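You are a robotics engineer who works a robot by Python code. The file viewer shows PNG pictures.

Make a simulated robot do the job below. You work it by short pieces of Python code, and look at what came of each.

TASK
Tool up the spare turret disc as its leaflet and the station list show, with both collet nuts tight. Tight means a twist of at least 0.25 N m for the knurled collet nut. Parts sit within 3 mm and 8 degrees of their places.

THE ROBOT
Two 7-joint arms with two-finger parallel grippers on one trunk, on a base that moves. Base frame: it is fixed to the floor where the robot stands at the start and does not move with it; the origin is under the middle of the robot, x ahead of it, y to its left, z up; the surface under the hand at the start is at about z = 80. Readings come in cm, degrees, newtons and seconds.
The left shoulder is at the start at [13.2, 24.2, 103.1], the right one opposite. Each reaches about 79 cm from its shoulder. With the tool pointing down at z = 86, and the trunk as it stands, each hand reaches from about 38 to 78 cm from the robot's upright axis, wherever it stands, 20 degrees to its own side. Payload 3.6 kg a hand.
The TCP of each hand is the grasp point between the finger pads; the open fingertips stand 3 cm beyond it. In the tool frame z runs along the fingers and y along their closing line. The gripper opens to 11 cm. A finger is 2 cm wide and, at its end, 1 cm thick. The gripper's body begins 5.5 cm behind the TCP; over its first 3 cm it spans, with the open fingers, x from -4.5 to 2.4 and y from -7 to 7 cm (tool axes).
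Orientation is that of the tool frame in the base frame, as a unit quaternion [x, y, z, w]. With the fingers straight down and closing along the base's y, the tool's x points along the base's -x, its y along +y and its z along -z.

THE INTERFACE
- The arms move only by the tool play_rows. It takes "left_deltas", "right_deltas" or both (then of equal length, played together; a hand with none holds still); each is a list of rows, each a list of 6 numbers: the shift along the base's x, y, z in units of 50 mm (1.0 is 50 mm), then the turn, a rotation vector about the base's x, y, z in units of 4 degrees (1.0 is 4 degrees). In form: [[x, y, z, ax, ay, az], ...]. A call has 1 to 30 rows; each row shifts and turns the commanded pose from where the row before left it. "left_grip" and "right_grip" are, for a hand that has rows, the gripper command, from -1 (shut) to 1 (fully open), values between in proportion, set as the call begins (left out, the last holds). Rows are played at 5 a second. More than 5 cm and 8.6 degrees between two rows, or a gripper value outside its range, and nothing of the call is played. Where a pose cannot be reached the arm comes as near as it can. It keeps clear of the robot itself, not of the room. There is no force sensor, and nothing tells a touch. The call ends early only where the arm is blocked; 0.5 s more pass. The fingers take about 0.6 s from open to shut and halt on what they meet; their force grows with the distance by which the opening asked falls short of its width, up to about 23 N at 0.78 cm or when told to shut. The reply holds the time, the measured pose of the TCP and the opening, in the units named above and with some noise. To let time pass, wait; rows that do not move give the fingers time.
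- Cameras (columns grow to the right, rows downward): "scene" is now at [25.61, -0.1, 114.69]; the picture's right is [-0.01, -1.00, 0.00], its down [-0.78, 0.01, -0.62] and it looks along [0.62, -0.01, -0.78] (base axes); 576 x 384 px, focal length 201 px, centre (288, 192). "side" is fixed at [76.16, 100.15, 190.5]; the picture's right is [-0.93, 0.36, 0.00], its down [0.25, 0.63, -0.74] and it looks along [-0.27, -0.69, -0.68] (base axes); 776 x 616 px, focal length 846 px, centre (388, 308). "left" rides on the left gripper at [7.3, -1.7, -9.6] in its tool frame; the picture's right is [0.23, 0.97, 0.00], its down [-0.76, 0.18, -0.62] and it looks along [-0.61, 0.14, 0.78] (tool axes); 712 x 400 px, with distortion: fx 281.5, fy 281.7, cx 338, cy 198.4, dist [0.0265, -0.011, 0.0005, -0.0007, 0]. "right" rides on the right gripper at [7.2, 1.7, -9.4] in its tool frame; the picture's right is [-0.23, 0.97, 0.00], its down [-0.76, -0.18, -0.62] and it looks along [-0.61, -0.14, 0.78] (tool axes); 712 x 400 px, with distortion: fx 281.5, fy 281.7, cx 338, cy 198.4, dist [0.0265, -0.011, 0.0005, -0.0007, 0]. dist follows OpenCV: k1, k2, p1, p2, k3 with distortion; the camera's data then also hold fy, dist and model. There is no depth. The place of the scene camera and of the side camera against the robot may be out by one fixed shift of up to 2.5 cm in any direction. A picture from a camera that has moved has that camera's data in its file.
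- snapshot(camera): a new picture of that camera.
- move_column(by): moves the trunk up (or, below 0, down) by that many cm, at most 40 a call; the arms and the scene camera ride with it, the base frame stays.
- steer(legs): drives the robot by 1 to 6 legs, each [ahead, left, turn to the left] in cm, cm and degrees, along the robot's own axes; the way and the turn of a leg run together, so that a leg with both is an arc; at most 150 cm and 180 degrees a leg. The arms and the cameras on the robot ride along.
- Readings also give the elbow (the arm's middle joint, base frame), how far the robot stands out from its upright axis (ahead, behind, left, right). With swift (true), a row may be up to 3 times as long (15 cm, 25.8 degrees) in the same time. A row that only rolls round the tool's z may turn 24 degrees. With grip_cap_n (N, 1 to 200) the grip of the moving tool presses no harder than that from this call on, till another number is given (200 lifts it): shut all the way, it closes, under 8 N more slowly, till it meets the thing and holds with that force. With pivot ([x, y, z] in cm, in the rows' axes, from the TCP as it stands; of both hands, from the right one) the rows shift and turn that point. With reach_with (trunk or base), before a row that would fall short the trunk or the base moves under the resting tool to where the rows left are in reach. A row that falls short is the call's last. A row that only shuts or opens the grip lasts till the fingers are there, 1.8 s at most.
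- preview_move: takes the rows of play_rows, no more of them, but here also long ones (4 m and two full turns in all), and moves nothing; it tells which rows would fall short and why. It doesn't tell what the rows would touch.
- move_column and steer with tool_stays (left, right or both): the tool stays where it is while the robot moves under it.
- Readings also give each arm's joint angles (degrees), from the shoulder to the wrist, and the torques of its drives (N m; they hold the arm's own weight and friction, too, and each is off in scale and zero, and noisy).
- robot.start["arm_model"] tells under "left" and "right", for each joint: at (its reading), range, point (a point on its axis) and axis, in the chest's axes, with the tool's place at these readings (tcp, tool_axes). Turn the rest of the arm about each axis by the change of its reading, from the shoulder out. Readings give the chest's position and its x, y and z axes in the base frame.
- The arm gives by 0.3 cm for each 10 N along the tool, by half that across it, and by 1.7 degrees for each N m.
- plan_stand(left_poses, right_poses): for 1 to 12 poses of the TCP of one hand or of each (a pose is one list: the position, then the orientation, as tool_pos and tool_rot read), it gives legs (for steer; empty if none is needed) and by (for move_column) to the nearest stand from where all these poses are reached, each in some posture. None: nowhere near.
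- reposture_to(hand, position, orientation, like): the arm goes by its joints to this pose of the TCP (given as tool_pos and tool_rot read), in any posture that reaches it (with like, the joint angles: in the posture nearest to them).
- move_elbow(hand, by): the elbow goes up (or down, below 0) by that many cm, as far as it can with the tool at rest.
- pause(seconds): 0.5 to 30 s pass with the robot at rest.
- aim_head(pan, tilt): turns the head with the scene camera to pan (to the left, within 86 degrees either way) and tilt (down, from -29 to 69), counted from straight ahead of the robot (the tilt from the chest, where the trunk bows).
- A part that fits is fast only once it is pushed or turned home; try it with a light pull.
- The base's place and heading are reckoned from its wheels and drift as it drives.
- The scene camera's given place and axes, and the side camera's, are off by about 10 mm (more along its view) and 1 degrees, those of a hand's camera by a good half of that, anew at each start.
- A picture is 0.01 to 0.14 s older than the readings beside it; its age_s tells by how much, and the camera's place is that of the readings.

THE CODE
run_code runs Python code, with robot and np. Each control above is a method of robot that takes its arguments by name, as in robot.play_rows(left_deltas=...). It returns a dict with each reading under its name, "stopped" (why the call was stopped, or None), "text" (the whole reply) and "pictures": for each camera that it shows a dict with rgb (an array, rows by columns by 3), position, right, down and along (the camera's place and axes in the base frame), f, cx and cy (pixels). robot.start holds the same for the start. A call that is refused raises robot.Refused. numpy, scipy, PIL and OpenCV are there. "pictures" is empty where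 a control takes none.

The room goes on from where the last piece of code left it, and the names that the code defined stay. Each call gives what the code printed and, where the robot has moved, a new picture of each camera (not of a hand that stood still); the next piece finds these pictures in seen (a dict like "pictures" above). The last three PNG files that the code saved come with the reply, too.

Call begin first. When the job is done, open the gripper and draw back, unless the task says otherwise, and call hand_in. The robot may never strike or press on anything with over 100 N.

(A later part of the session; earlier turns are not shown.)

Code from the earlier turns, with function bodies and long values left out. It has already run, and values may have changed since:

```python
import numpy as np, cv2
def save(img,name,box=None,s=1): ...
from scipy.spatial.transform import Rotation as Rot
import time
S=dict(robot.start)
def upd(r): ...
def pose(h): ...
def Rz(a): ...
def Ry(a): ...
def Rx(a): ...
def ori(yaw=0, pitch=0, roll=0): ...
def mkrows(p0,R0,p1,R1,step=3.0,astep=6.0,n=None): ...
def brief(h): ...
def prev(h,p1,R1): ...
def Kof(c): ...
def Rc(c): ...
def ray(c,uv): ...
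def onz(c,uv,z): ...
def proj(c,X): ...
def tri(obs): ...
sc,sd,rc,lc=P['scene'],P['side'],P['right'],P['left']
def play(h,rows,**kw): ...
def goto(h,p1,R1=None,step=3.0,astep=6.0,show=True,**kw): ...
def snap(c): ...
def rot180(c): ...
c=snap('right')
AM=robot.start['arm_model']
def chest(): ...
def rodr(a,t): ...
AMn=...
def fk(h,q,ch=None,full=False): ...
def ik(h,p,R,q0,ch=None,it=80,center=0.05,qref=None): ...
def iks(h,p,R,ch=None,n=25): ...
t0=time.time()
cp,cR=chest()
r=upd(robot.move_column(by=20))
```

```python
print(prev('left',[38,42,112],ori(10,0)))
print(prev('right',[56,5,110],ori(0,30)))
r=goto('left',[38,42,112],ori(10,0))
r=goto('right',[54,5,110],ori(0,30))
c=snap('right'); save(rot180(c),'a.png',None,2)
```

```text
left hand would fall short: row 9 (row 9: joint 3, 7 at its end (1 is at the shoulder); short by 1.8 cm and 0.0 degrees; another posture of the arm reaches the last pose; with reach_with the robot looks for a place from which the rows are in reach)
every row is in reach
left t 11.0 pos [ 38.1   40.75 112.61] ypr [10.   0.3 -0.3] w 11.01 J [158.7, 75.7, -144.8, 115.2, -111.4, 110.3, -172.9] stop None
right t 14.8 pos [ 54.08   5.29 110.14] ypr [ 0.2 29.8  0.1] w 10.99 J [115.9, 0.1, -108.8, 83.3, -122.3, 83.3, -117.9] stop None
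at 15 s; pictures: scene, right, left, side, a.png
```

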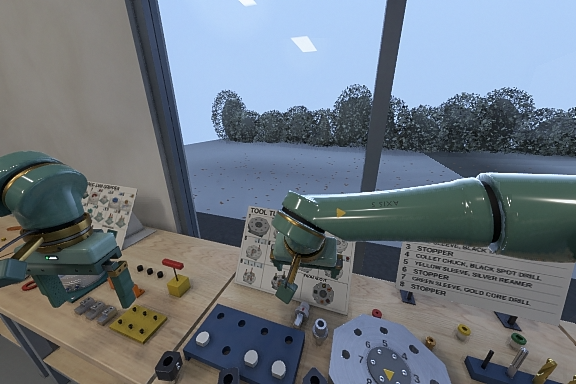

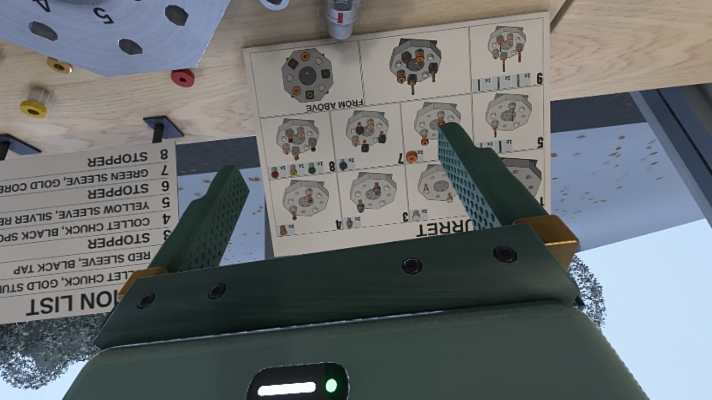

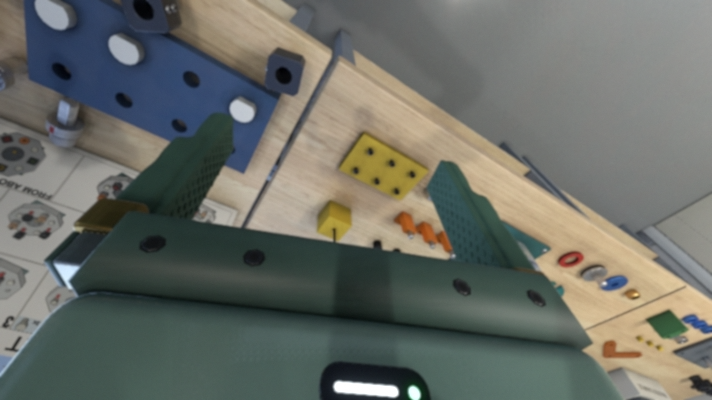

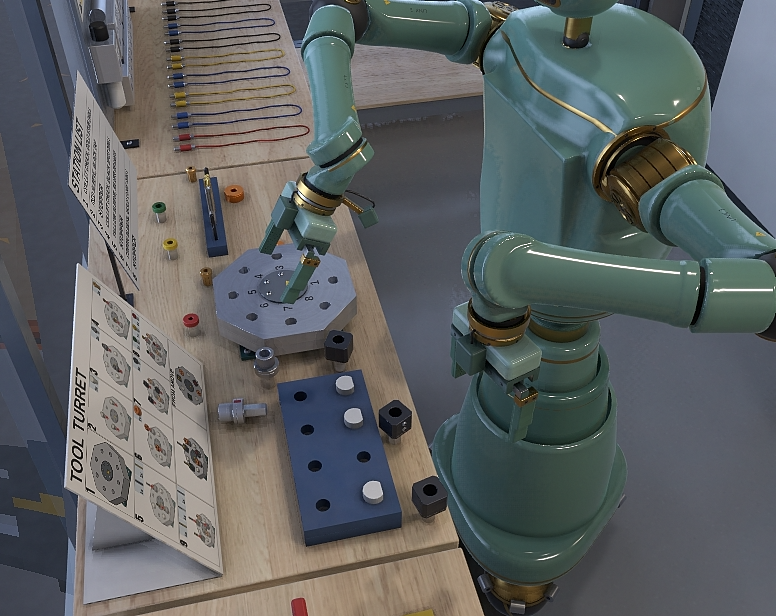

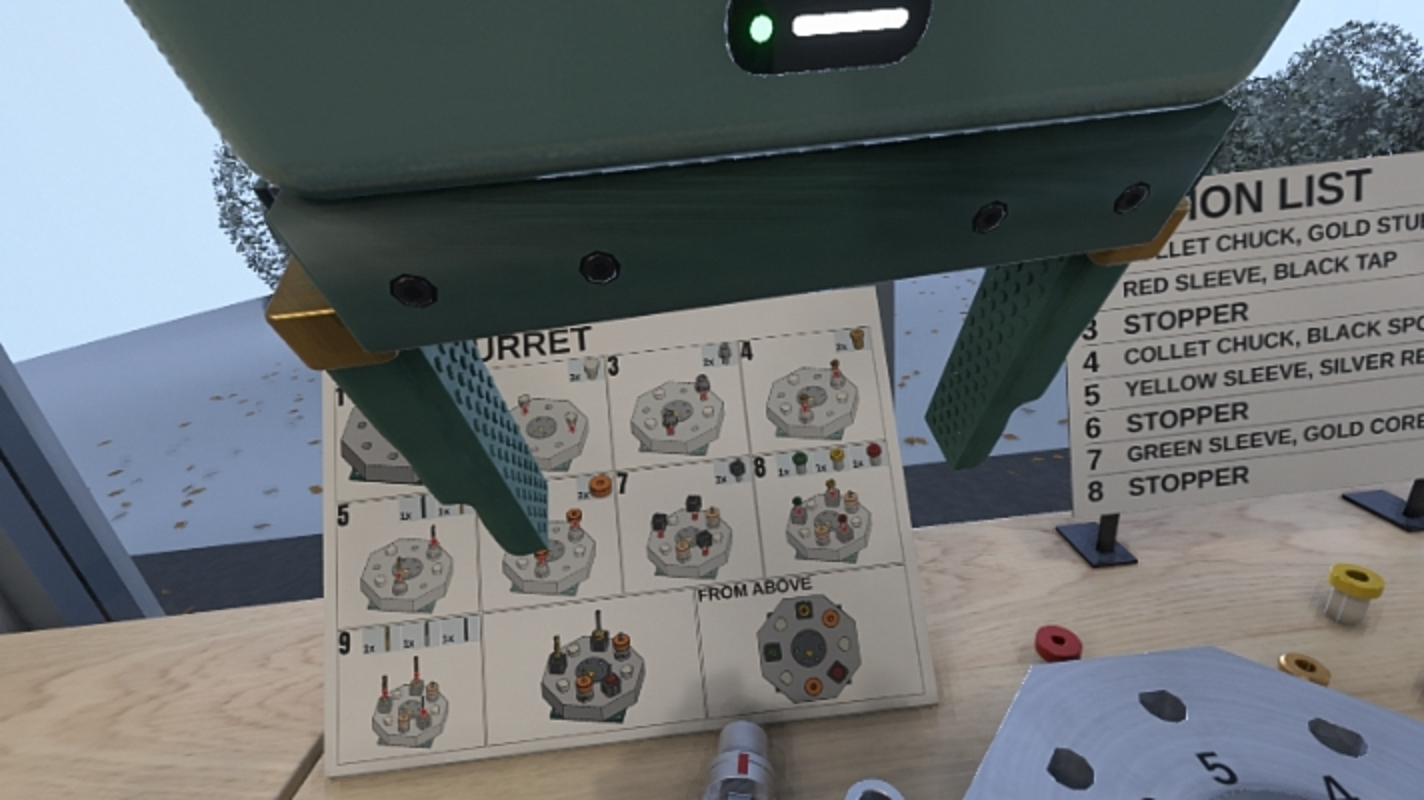

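```python
for n,a,b in [('BR',(243.5,48),(204,363)),('BL',(549,12),(222,574)),('TR',(274,256),(78,264))]:
    print(n,*tri([(c,a),(sd,b)]))
print(prev('right',[65,4,104],ori(-7,32)))
print(prev('right',[67,20,104],ori(-7,32)))
```

```text
BR [68.21 -7.35 81.83] [0.9702588040657061, 0.9702588040657061]
BL [74.73 33.1  81.14] [0.5137137372387685, 0.5137137372387586]
TR [ 84.03 -10.82 106.19] [1.012412161839004, 1.012412161838999]
every row is in reach
right hand would fall short: row 3, 4, 5 (row 3: joint 2 at its end (1 is at the shoulder); short by 1.1 cm and 0.0 degrees; no clear posture reaches the last pose from here; it does with the base 7.1 cm ahead and 7.1 to the left and the trunk moved by -15.0; with reach_with the robot looks for a place from which the rows are in reach)
at 15 s; pictures: scene, side
```

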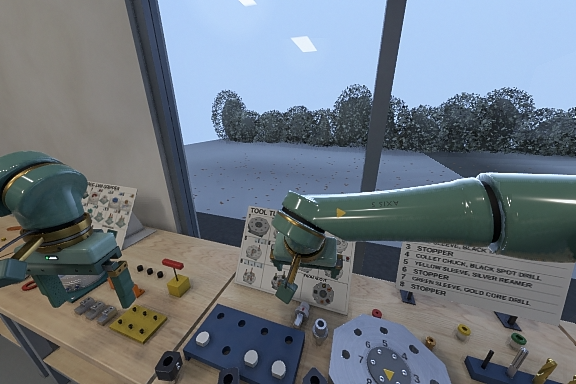

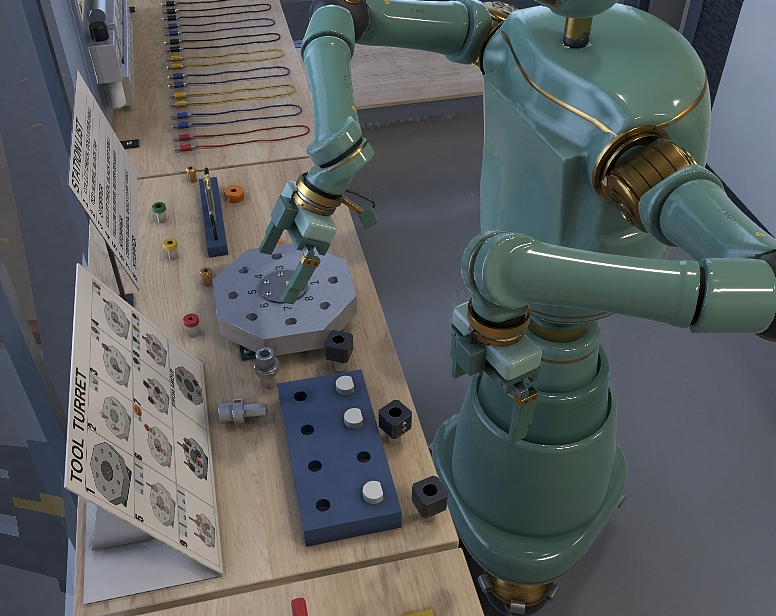

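```python
print(prev('right',[68,1,96],ori(-5,25)))
r=goto('right',[68,1,97],ori(-5,25))
c1=snap('right'); save(rot180(c1),'a.png',(150,130,600,400),3.3)
r=goto('right',[73,2,106],ori(0,32))
c2=snap('right'); save(rot180(c2),'b.png',(150,130,600,400),3.3)
```

```text
right hand would fall short: row 5 (row 5: the arm is stretched; short by 1.0 cm and 0.0 degrees; the last pose is in reach with the trunk moved by -15.0 cm; with reach_with the robot looks for a place from which the rows are in reach)
right t 16.7 pos [67.47  1.21 97.44] ypr [-4.6 25.1  0.2] w 10.99 J [87.8, -22.3, -110.4, 7.1, -109.1, 70.6, -160.0] stop None
right t 17.4 pos [68.29  1.16 98.78] ypr [-3.7 26.3 -0.2] w 10.99 J [89.3, -20.9, -103.5, 9.6, -116.7, 71.7, -160.0] stop None
at 17 s; pictures: scene, right, side, a.png, b.png
```

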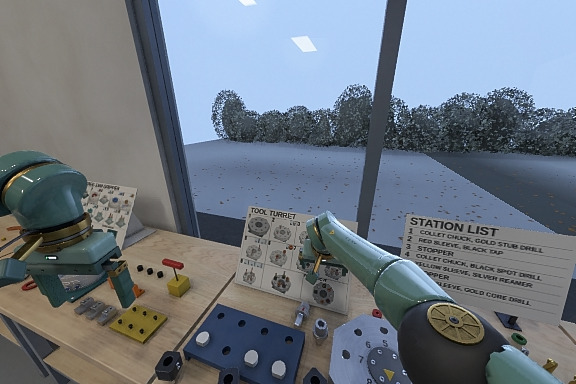

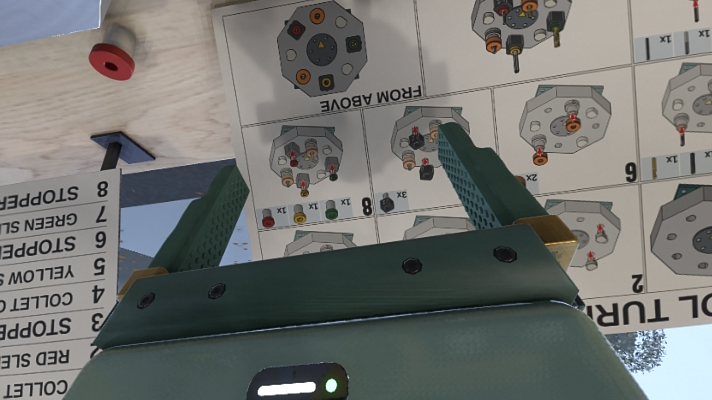

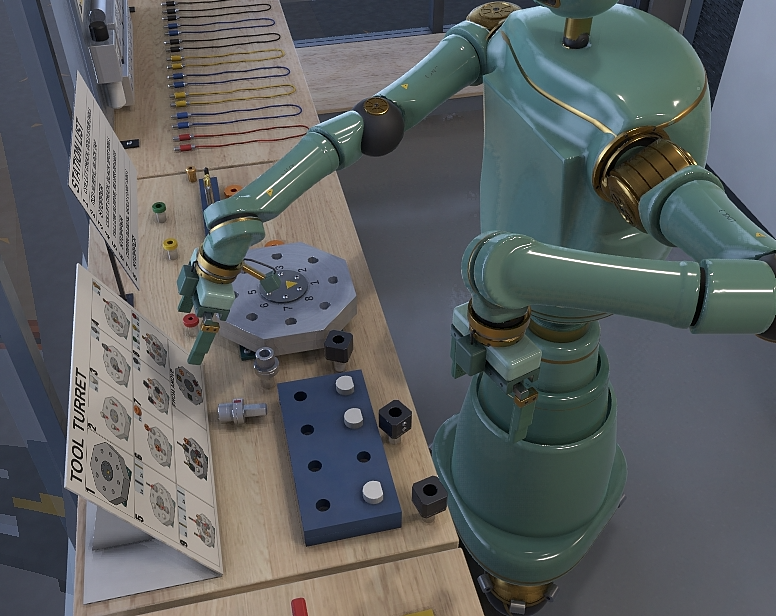

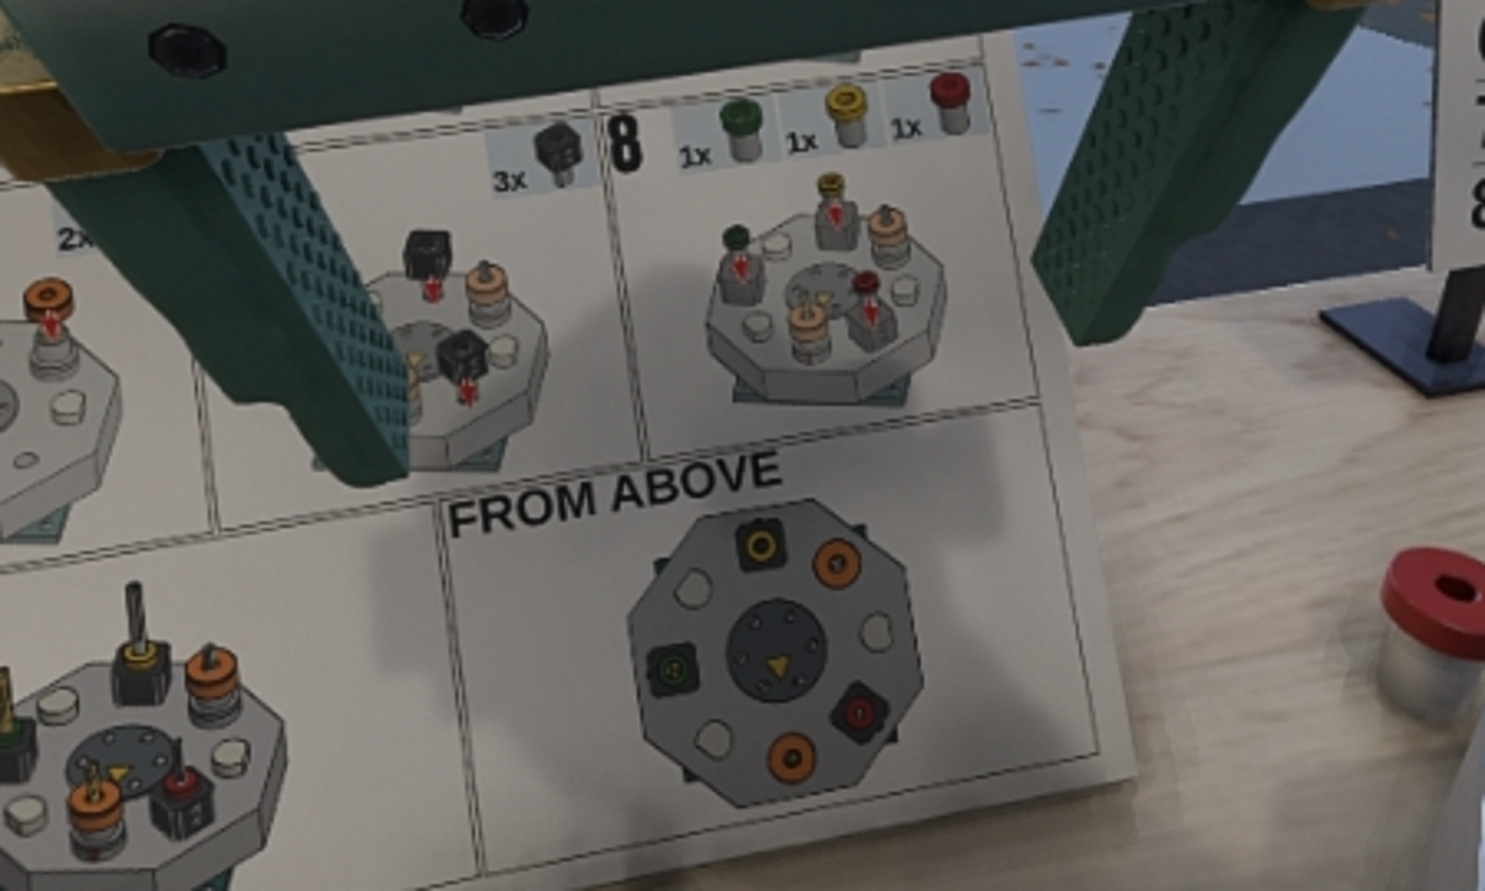

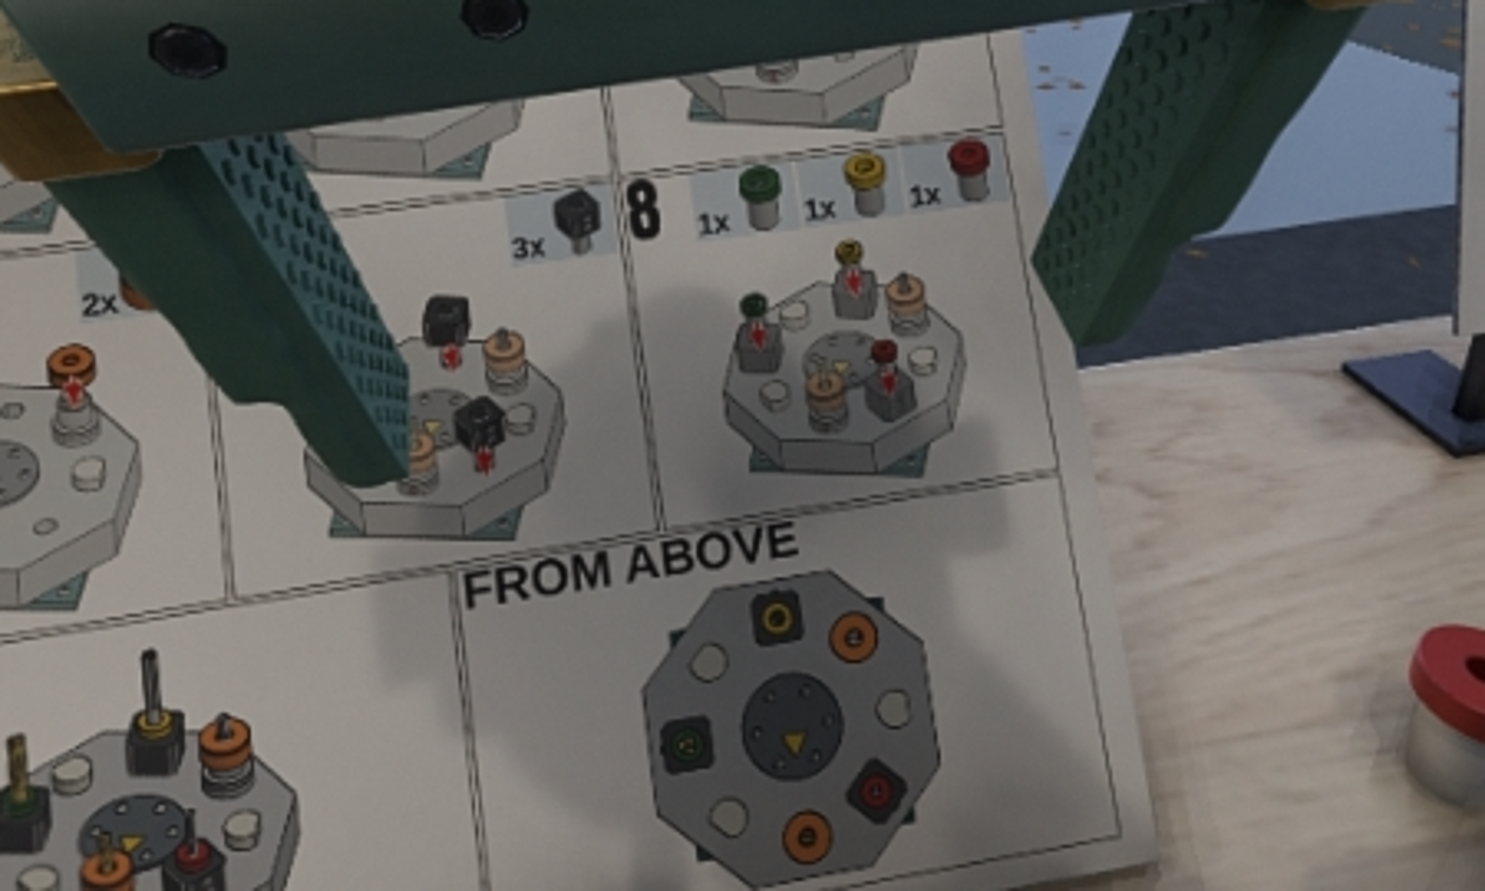

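```python
r=goto('right',[60,-2,112],ori(0,28))
r=upd(robot.move_column(by=-10,tool_stays='both')); print(r['text'])
for pp,o in (([72,2,107],ori(0,32)),([70,14,105],ori(15,32)),([68,14,98],ori(15,25))): print(prev('right',pp,o))
```

```text
right t 19.4 pos [ 59.5   -2.21 111.93] ypr [ 0.  28.  -0.1] w 10.99 J [114.0, 9.9, -106.6, 78.5, -120.7, 83.3, -132.6] stop None
time_s: 20.2
left_tool_pos: [37.94, 40.66, 112.68]
left_tool_rot: [-0.088, 0.996, 0.0, 0.003]
left_width: 11.01
left_joint angles: [162.1, 74.8, -147.8, 115.5, -110.0, 109.6, -172.6]
left_joint torques: [8.16, -9.57, 7.89, -1.74, -0.03, 0.03, 0.02]
left_elbow: [12.11, 54.01, 131.08]
left hand out of reach, approached as far as the arm can: row 1
right_tool_pos: [59.46, -2.21, 111.96]
right_tool_rot: [0.002, 0.971, -0.002, 0.241]
right_width: 10.99
right_joint angles: [114.6, 10.0, -106.1, 78.7, -120.6, 84.2, -133.1]
right_joint torques: [17.45, 1.38, 8.99, -1.78, -0.37, -0.23, 0.1]
right_elbow: [35.62, -26.71, 131.81]
trunk travel left (down, up): [-34.5, 41.8]
robot x, y, heading: [0.13, 0.05, -0.3]
stands out: [61.8, 27.0, 61.2, 33.8]
chest position: [3.96, 0.1, 123.08]
chest axes: [[0.9939, 0.0, -0.1106], [0.0, 1.0, -0.0002], [0.1106, 0.0002, 0.9939]]
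head pan, tilt: [10.0, 19.9]
right hand would fall short: row 4 (row 4: the arm is stretched; short by 1.8 cm and 0.0 degrees; the last pose is in reach with the trunk moved by -10.0 cm; with reach_with the robot looks for a place from which the rows are in reach)
right hand would fall short: row 4, 5 (row 4: joint 2 at its end (1 is at the shoulder); short by 2.0 cm and 1.0 degrees; no clear posture reaches the last pose from here; it does with the base 7.1 cm ahead and 7.1 to the left; with reach_with the robot looks for a place from which the rows are in reach)
right hand would fall short: row 5, 6 (row 5: joint 2 at its end (1 is at the shoulder); short by 3.6 cm and 2.0 degrees; no clear posture reaches the last pose from here; it does with the base 7.1 cm ahead and 7.1 to the left; with reach_with the robot looks for a place from which the rows are in reach)
at 20 s; pictures: scene, right, side
```

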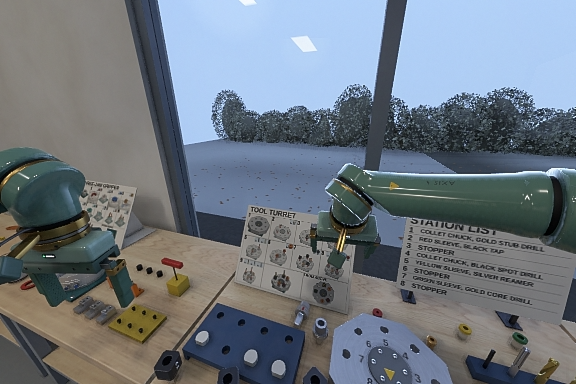

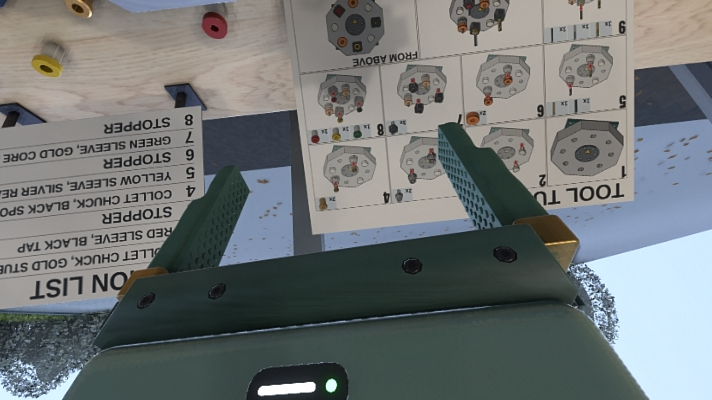

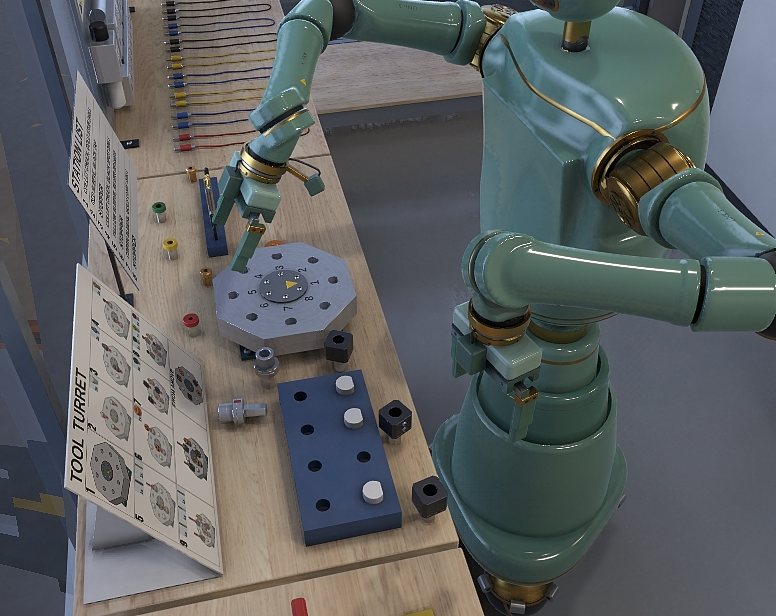

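```python
def chest_at(z):
    # interpolate chest pose from measured values
    f=(z-103.65)/(123.72-103.65)
    x=11.3+f*(3.8-11.3); a=18.25+f*(6.13-18.25)
    return np.array([x,0,z]),Ry(a).as_matrix()
for h,pp,o in (('left',[45,25,100],ori(0)),('left',[50,5,92],ori(0)),('left',[50,-10,95],ori(-45)),('right',[50,-15,95],ori(0)),('right',[60,-45,88],ori(0)),('right',[47,10,88],ori(0))):
    print(h,pp)
    for q,mg,el in iks(h,pp,o,chest_at(113),n=14): print('   ',np.round(q),round(mg),el)
```

```text
left [45, 25, 100]
    [ 126.   56. -106.  118. -110.  106. -153.] 19 [ 28.11  48.49 119.75]
    [-34. 131.  48. 118. 137. -87.  81.] 16 [ 26.96  46.37 126.41]
    [ -31.  133.   44.  118.  -90.   83. -150.] 14 [ 26.75  45.75 127.6 ]
left [50, 5, 92]
    [ 114.   18. -108.   96. -106.   89. -132.] 39 [ 39.76  31.17 117.94]
left [50, -10, 95]
    [ 102.   -8.  -86.   69.  126. -114.   69.] 15 [ 40.23  17.18 112.45]
right [50, -15, 95]
    [ 119.   35. -108.  105. -107.   94. -142.] 30 [ 36.02 -39.81 119.21]
right [60, -45, 88]
    [ 92.  -6.  81.  61.  67. 111.  90.] 17 [ 40.52 -23.57 107.03]
    [  96.   -7.   89.   61.  -51. -105.  -21.] 16 [ 40.8  -23.42 108.94]
    [  96.   51.  -89.   61. -123.  101.  158.] 14 [ 31.26 -46.75 110.  ]
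    [-54. 143.  21.  61. -59.  69. 158.] 4 [ 34.38 -41.93 120.13]
    [-63. 134.  47.  61. 139. -81.  29.] 3 [ 32.67 -45.1  116.53]
right [47, 10, 88]
    [ 107.   -8. -106.   76. -108.   89. -124.] 15 [ 40.2  -17.22 114.13]
    [  69.  -13.  -59.   76.  164.  149. -172.] 0 [ 35.54 -14.85  97.54]
at 20 s; pictures: none, as the robot has not moved
```

```python
r=goto('left',[42,36,112],ori(50,0))
r=upd(robot.move_column(by=-12,tool_stays='both')); print(r['text'])
for pp,o in (([72,2,107],ori(0,32)),([70,14,105],ori(15,32)),([68,14,98],ori(15,25))): print(prev('right',pp,o))
```

```text
left t 22.1 pos [ 42.11  36.02 112.03] ypr [49.9  0.3  0.1] w 11.01 J [137.3, 66.9, -124.4, 111.2, -109.2, 107.3, -124.9] stop None
time_s: 24.4
left_tool_pos: [42.11, 36.02, 112.06]
left_tool_rot: [-0.423, 0.906, 0.001, 0.002]
left_width: 11.01
left_joint angles: [159.2, 66.3, -120.2, 109.0, -111.6, 132.1, -138.1]
left_joint torques: [9.37, -7.83, 7.32, -2.5, 0.08, 0.0, 0.05]
left_elbow: [19.21, 51.33, 122.74]
right_tool_pos: [59.63, -2.19, 112.0]
right_tool_rot: [0.002, 0.97, 0.0, 0.244]
right_width: 10.99
right_joint angles: [133.7, 11.6, -100.3, 80.9, -115.4, 96.8, -140.5]
right_joint torques: [16.16, 2.16, 8.44, -2.64, -0.36, -0.29, 0.06]
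right_elbow: [36.73, -27.65, 126.76]
trunk travel left (down, up): [-22.5, 53.8]
robot x, y, heading: [0.13, 0.05, -0.3]
stands out: [61.9, 27.0, 59.1, 34.3]
chest position: [8.04, -0.04, 111.42]
chest axes: [[0.9751, -0.0001, -0.2218], [0.0, 1.0, -0.0003], [0.2218, 0.0003, 0.9751]]
head pan, tilt: [10.0, 19.9]
every row is in reach
right hand would fall short: row 5 (row 5: joint 2, 7 at its end (1 is at the shoulder); short by 3.4 cm and 2.0 degrees; no clear posture reaches the last pose from here; it does with the base 10.0 cm ahead and 0.0 to the left; it does with the tool turned by [23.0, -16.0, 11.0] degrees about the base axes; with reach_with the robot looks for a place from which the rows are in reach)
right hand would fall short: row 6 (row 6: joint 2, 7 at its end (1 is at the shoulder); short by 3.3 cm and 2.0 degrees; no clear posture reaches the last pose from here; it does with the base 10.0 cm ahead and 0.0 to the left; it does with the tool turned by [24.0, -16.0, 9.0] degrees about the base axes; with reach_with the robot looks for a place from which the rows are in reach)
at 24 s; pictures: scene, left, side
```

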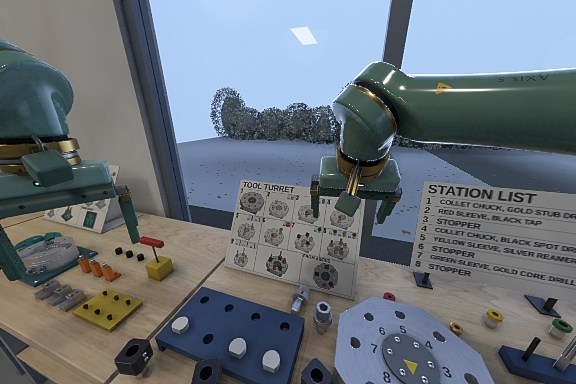

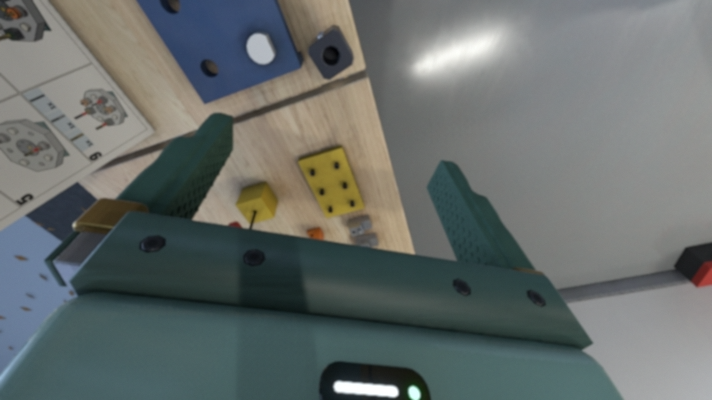

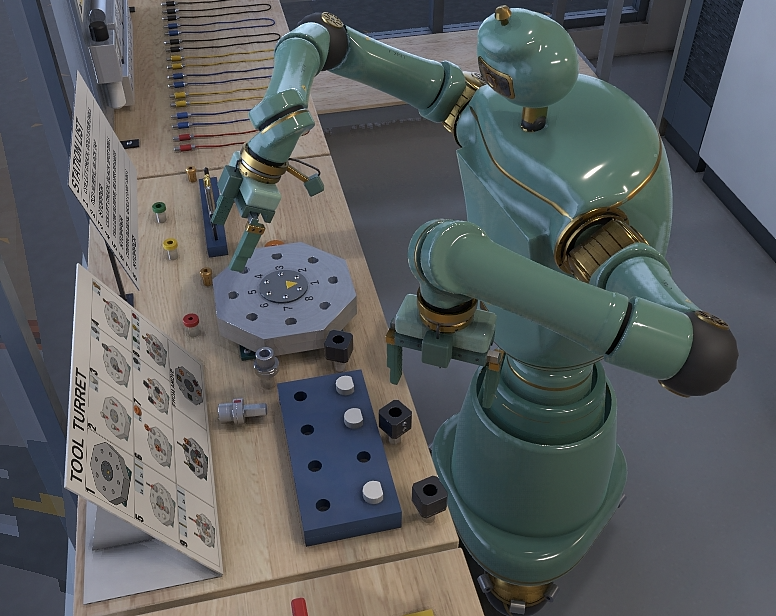

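```python
r=goto('right',[72,2,108],ori(0,32))
c1=snap('right'); save(rot180(c1),'a.png',(0,130,520,400),3)
print(prev('right',[70,9,105],ori(10,35)))
r=goto('right',[70,9,105],ori(10,35))
c2=snap('right'); save(rot180(c2),'b.png',(0,130,520,400),3)
print(prev('right',[68,9,95],ori(10,25)))
r=goto('right',[67,9,95],ori(10,25))
c3=snap('right'); save(rot180(c3),'c.png',(0,130,520,400),3)
```

```text
right t 26.0 pos [ 71.94   2.05 107.82] ypr [ 0.  31.7 -0.1] w 10.99 J [120.1, -13.5, -102.9, 26.7, -113.3, 87.2, -164.1] stop None
every row is in reach
right t 27.1 pos [ 70.1    8.71 105.15] ypr [ 9.6 35.2  0.6] w 10.99 J [117.7, -15.5, -101.5, 34.2, -114.4, 78.3, -158.7] stop None
every row is in reach
right t 28.7 pos [66.81  9.13 95.  ] ypr [10.1 25.1 -0. ] w 10.99 J [110.0, -14.8, -104.7, 39.8, -113.6, 79.3, -155.2] stop None
at 29 s; pictures: scene, right, side, a.png, b.png, c.png
```

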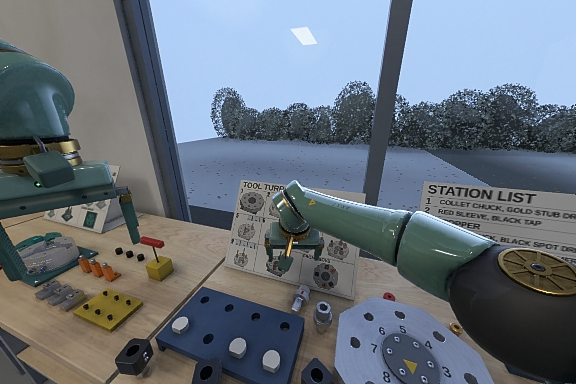

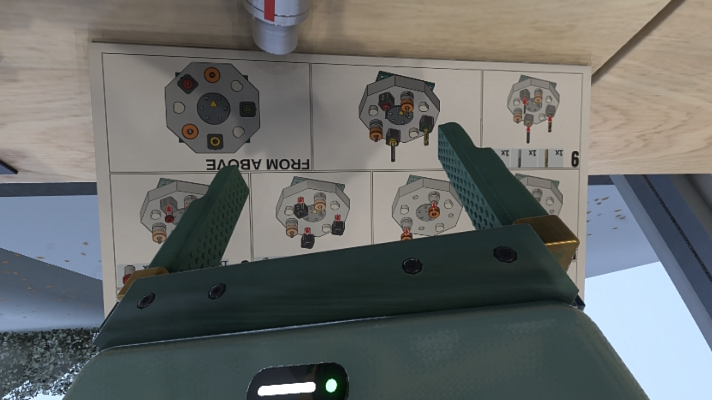

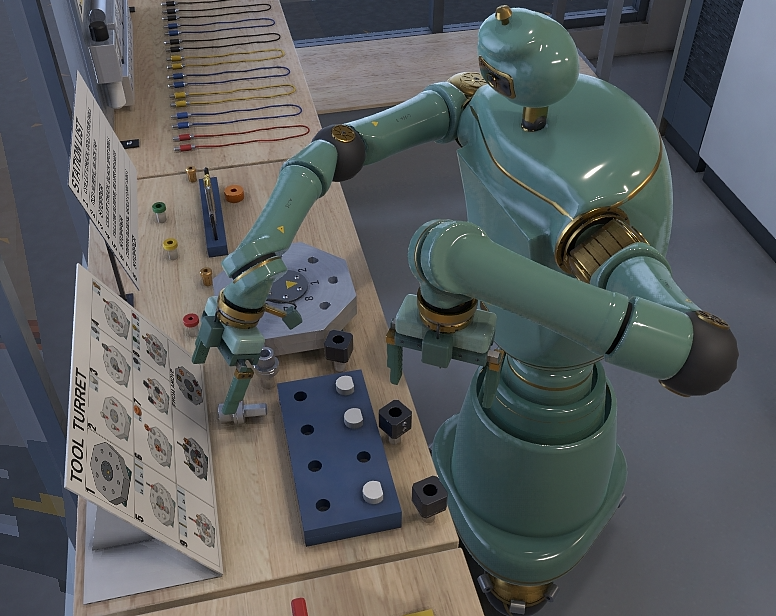

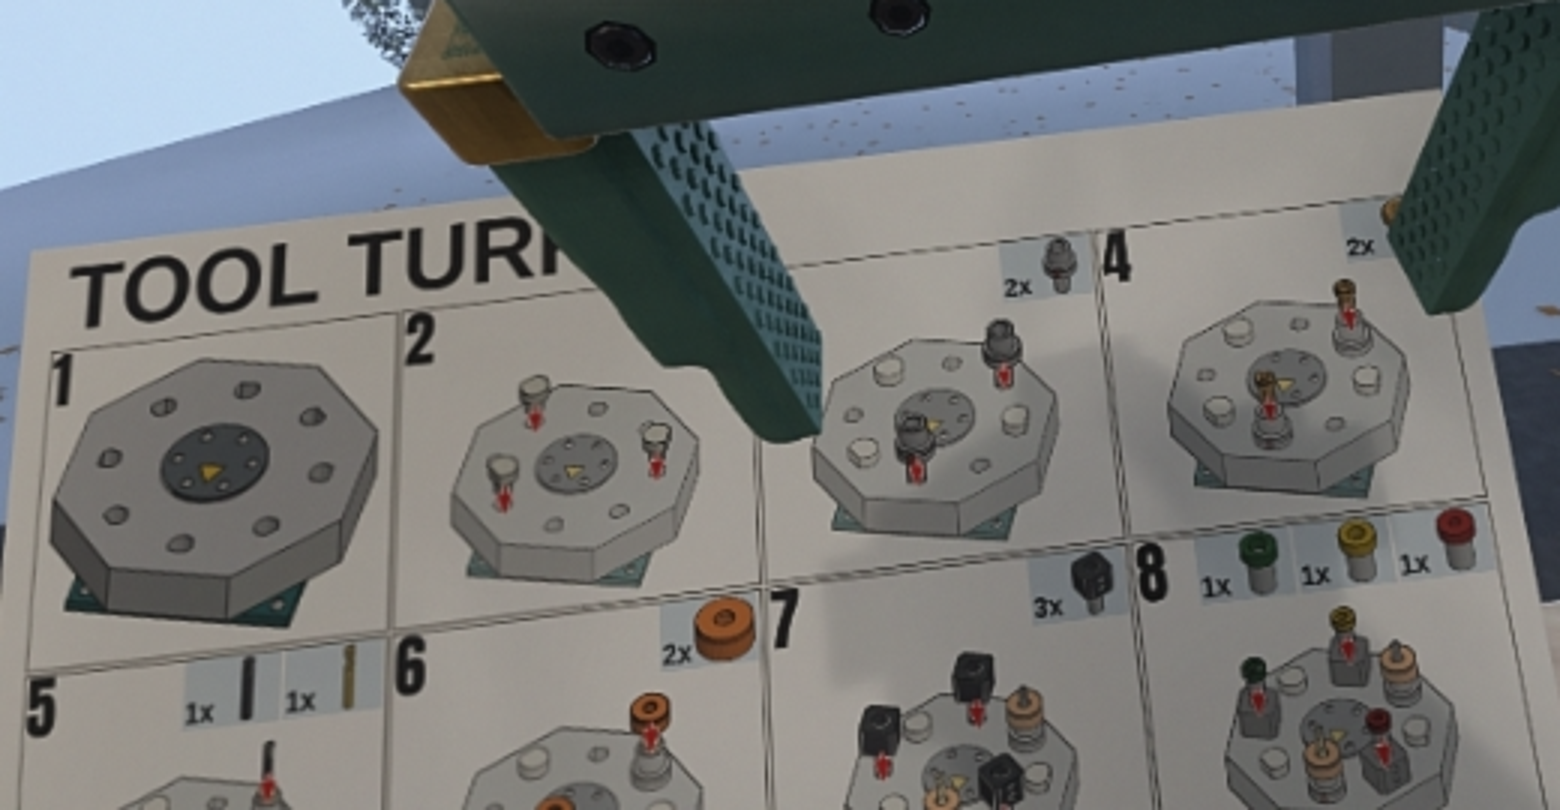

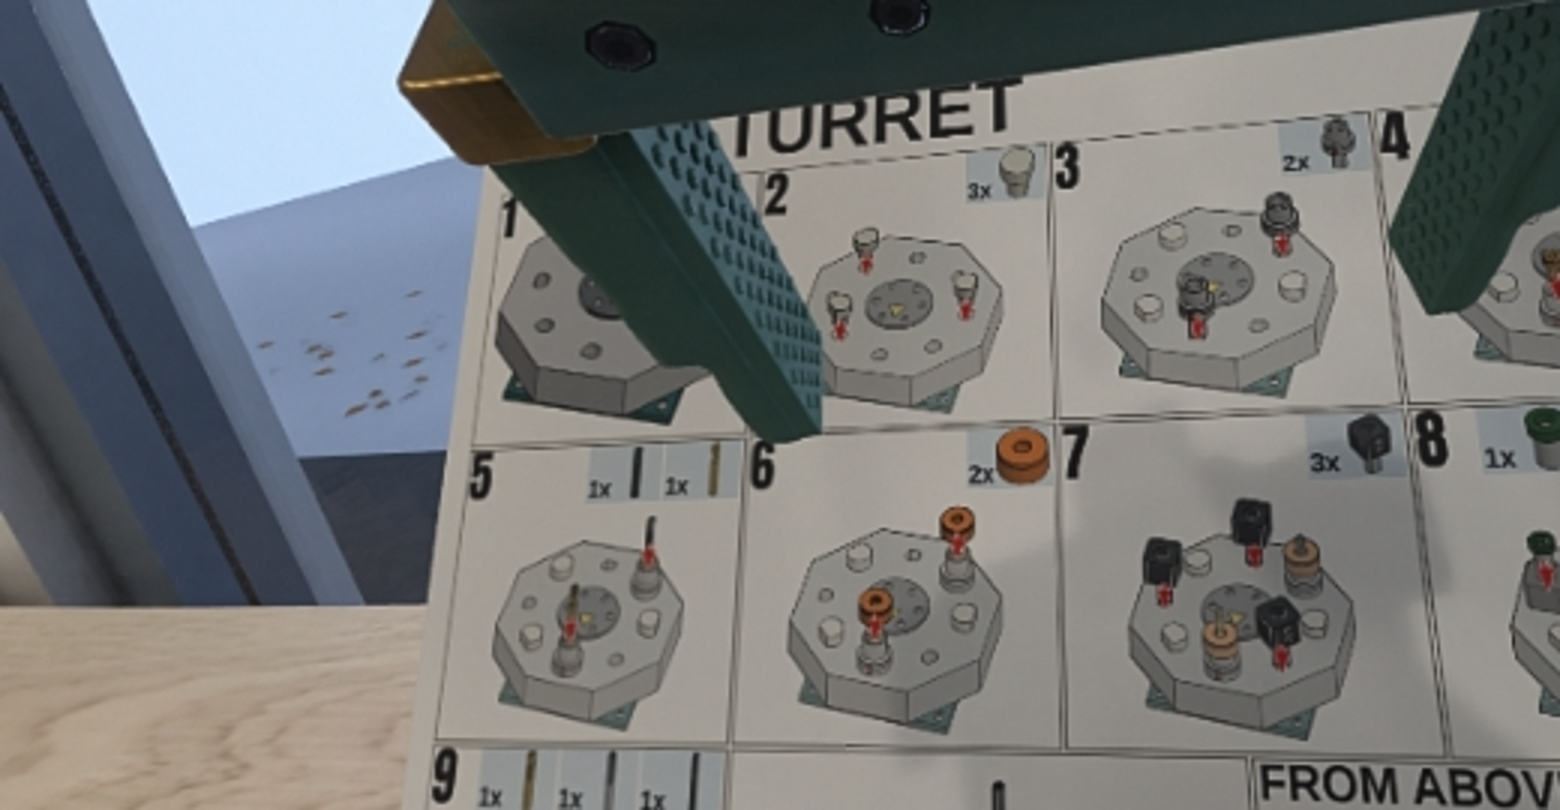

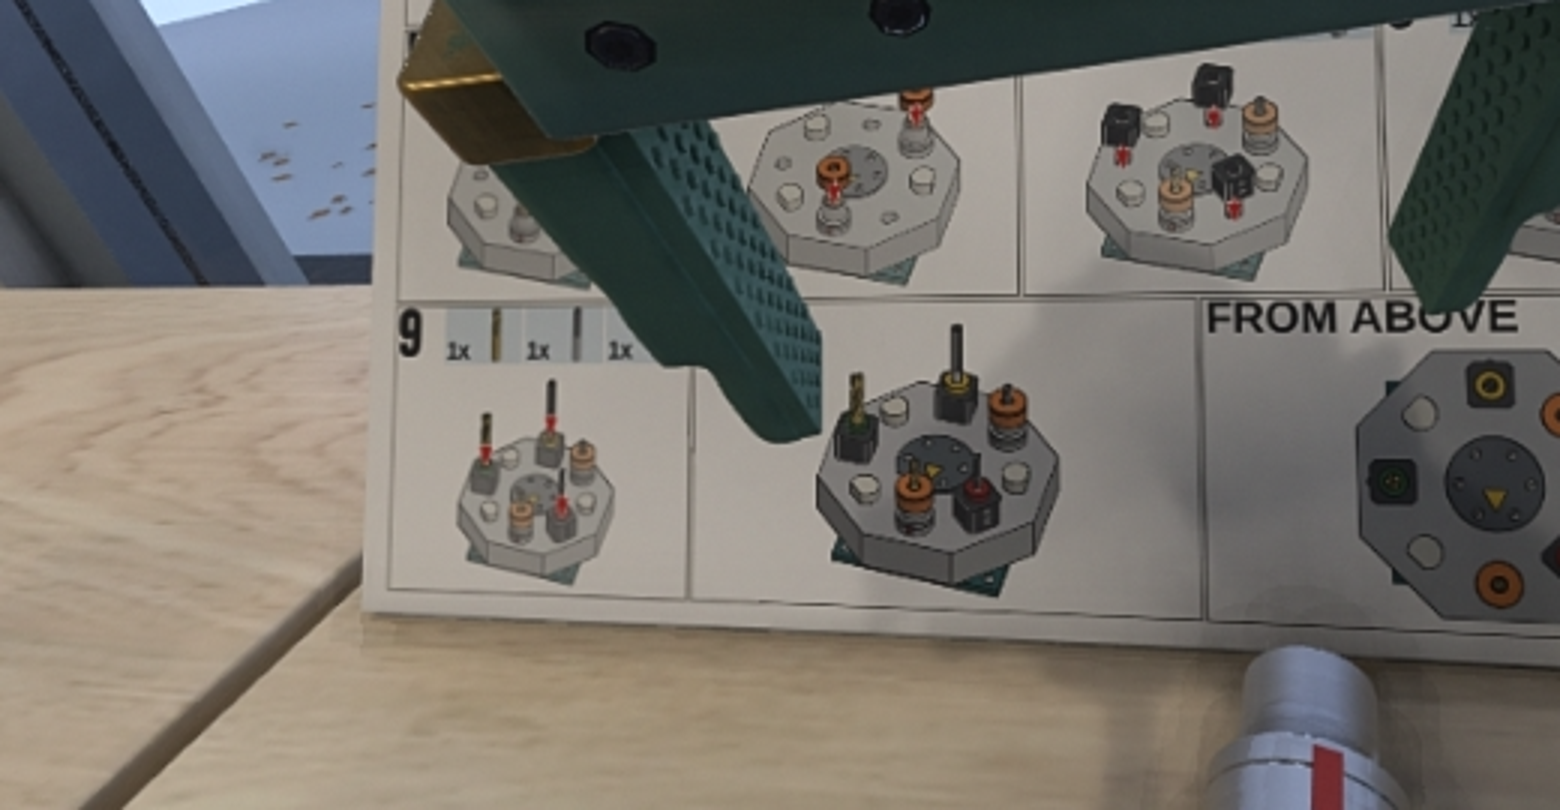

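```python
import pickle
VIEWS={'left':[],'right':[]}
def view(h,tag=''):
    r=robot.snapshot(camera=h); c=dict(r['pictures'][h]); c['tag']=tag
    c['tp']=np.array(S[h+'_tool_pos']);c['tq']=np.array(S[h+'_tool_rot']);c['J']=list(S[h+'_joint angles']);c['w']=S[h+'_width']
    VIEWS[h].append(c); c['id']=len(VIEWS[h])-1
    return c
print(robot.snapshot(camera='right')['text'])
r=goto('right',[60,3,104],ori(0,15))
r=goto('right',[46,-15,101],ori(0,0))
c=view('right','disc0'); save(c,'a.png',None,2)
r=goto('right',[49,-13,96],ori(0,-15))
c=view('right','disc1'); save(c,'b.png',None,2)
```

```text
taken
right t 30.1 pos [ 60.05   2.97 103.96] ypr [ 0.3 15.1  0.1] w 10.99 J [123.6, -0.1, -101.5, 64.0, -109.9, 98.7, -147.6] stop None
right t 32.2 pos [ 46.02 -14.96 100.72] ypr [ 0.1 -0.2  0. ] w 10.99 J [127.0, 38.4, -102.6, 112.3, -103.8, 103.7, -141.4] stop None
right t 33.2 pos [ 49.   -12.92  96.1 ] ypr [ -0.3 -14.9  -0.5] w 10.99 J [119.3, 28.5, -106.4, 93.1, -97.3, 107.8, -154.0] stop None
at 33 s; pictures: scene, right, side, a.png, b.png
```

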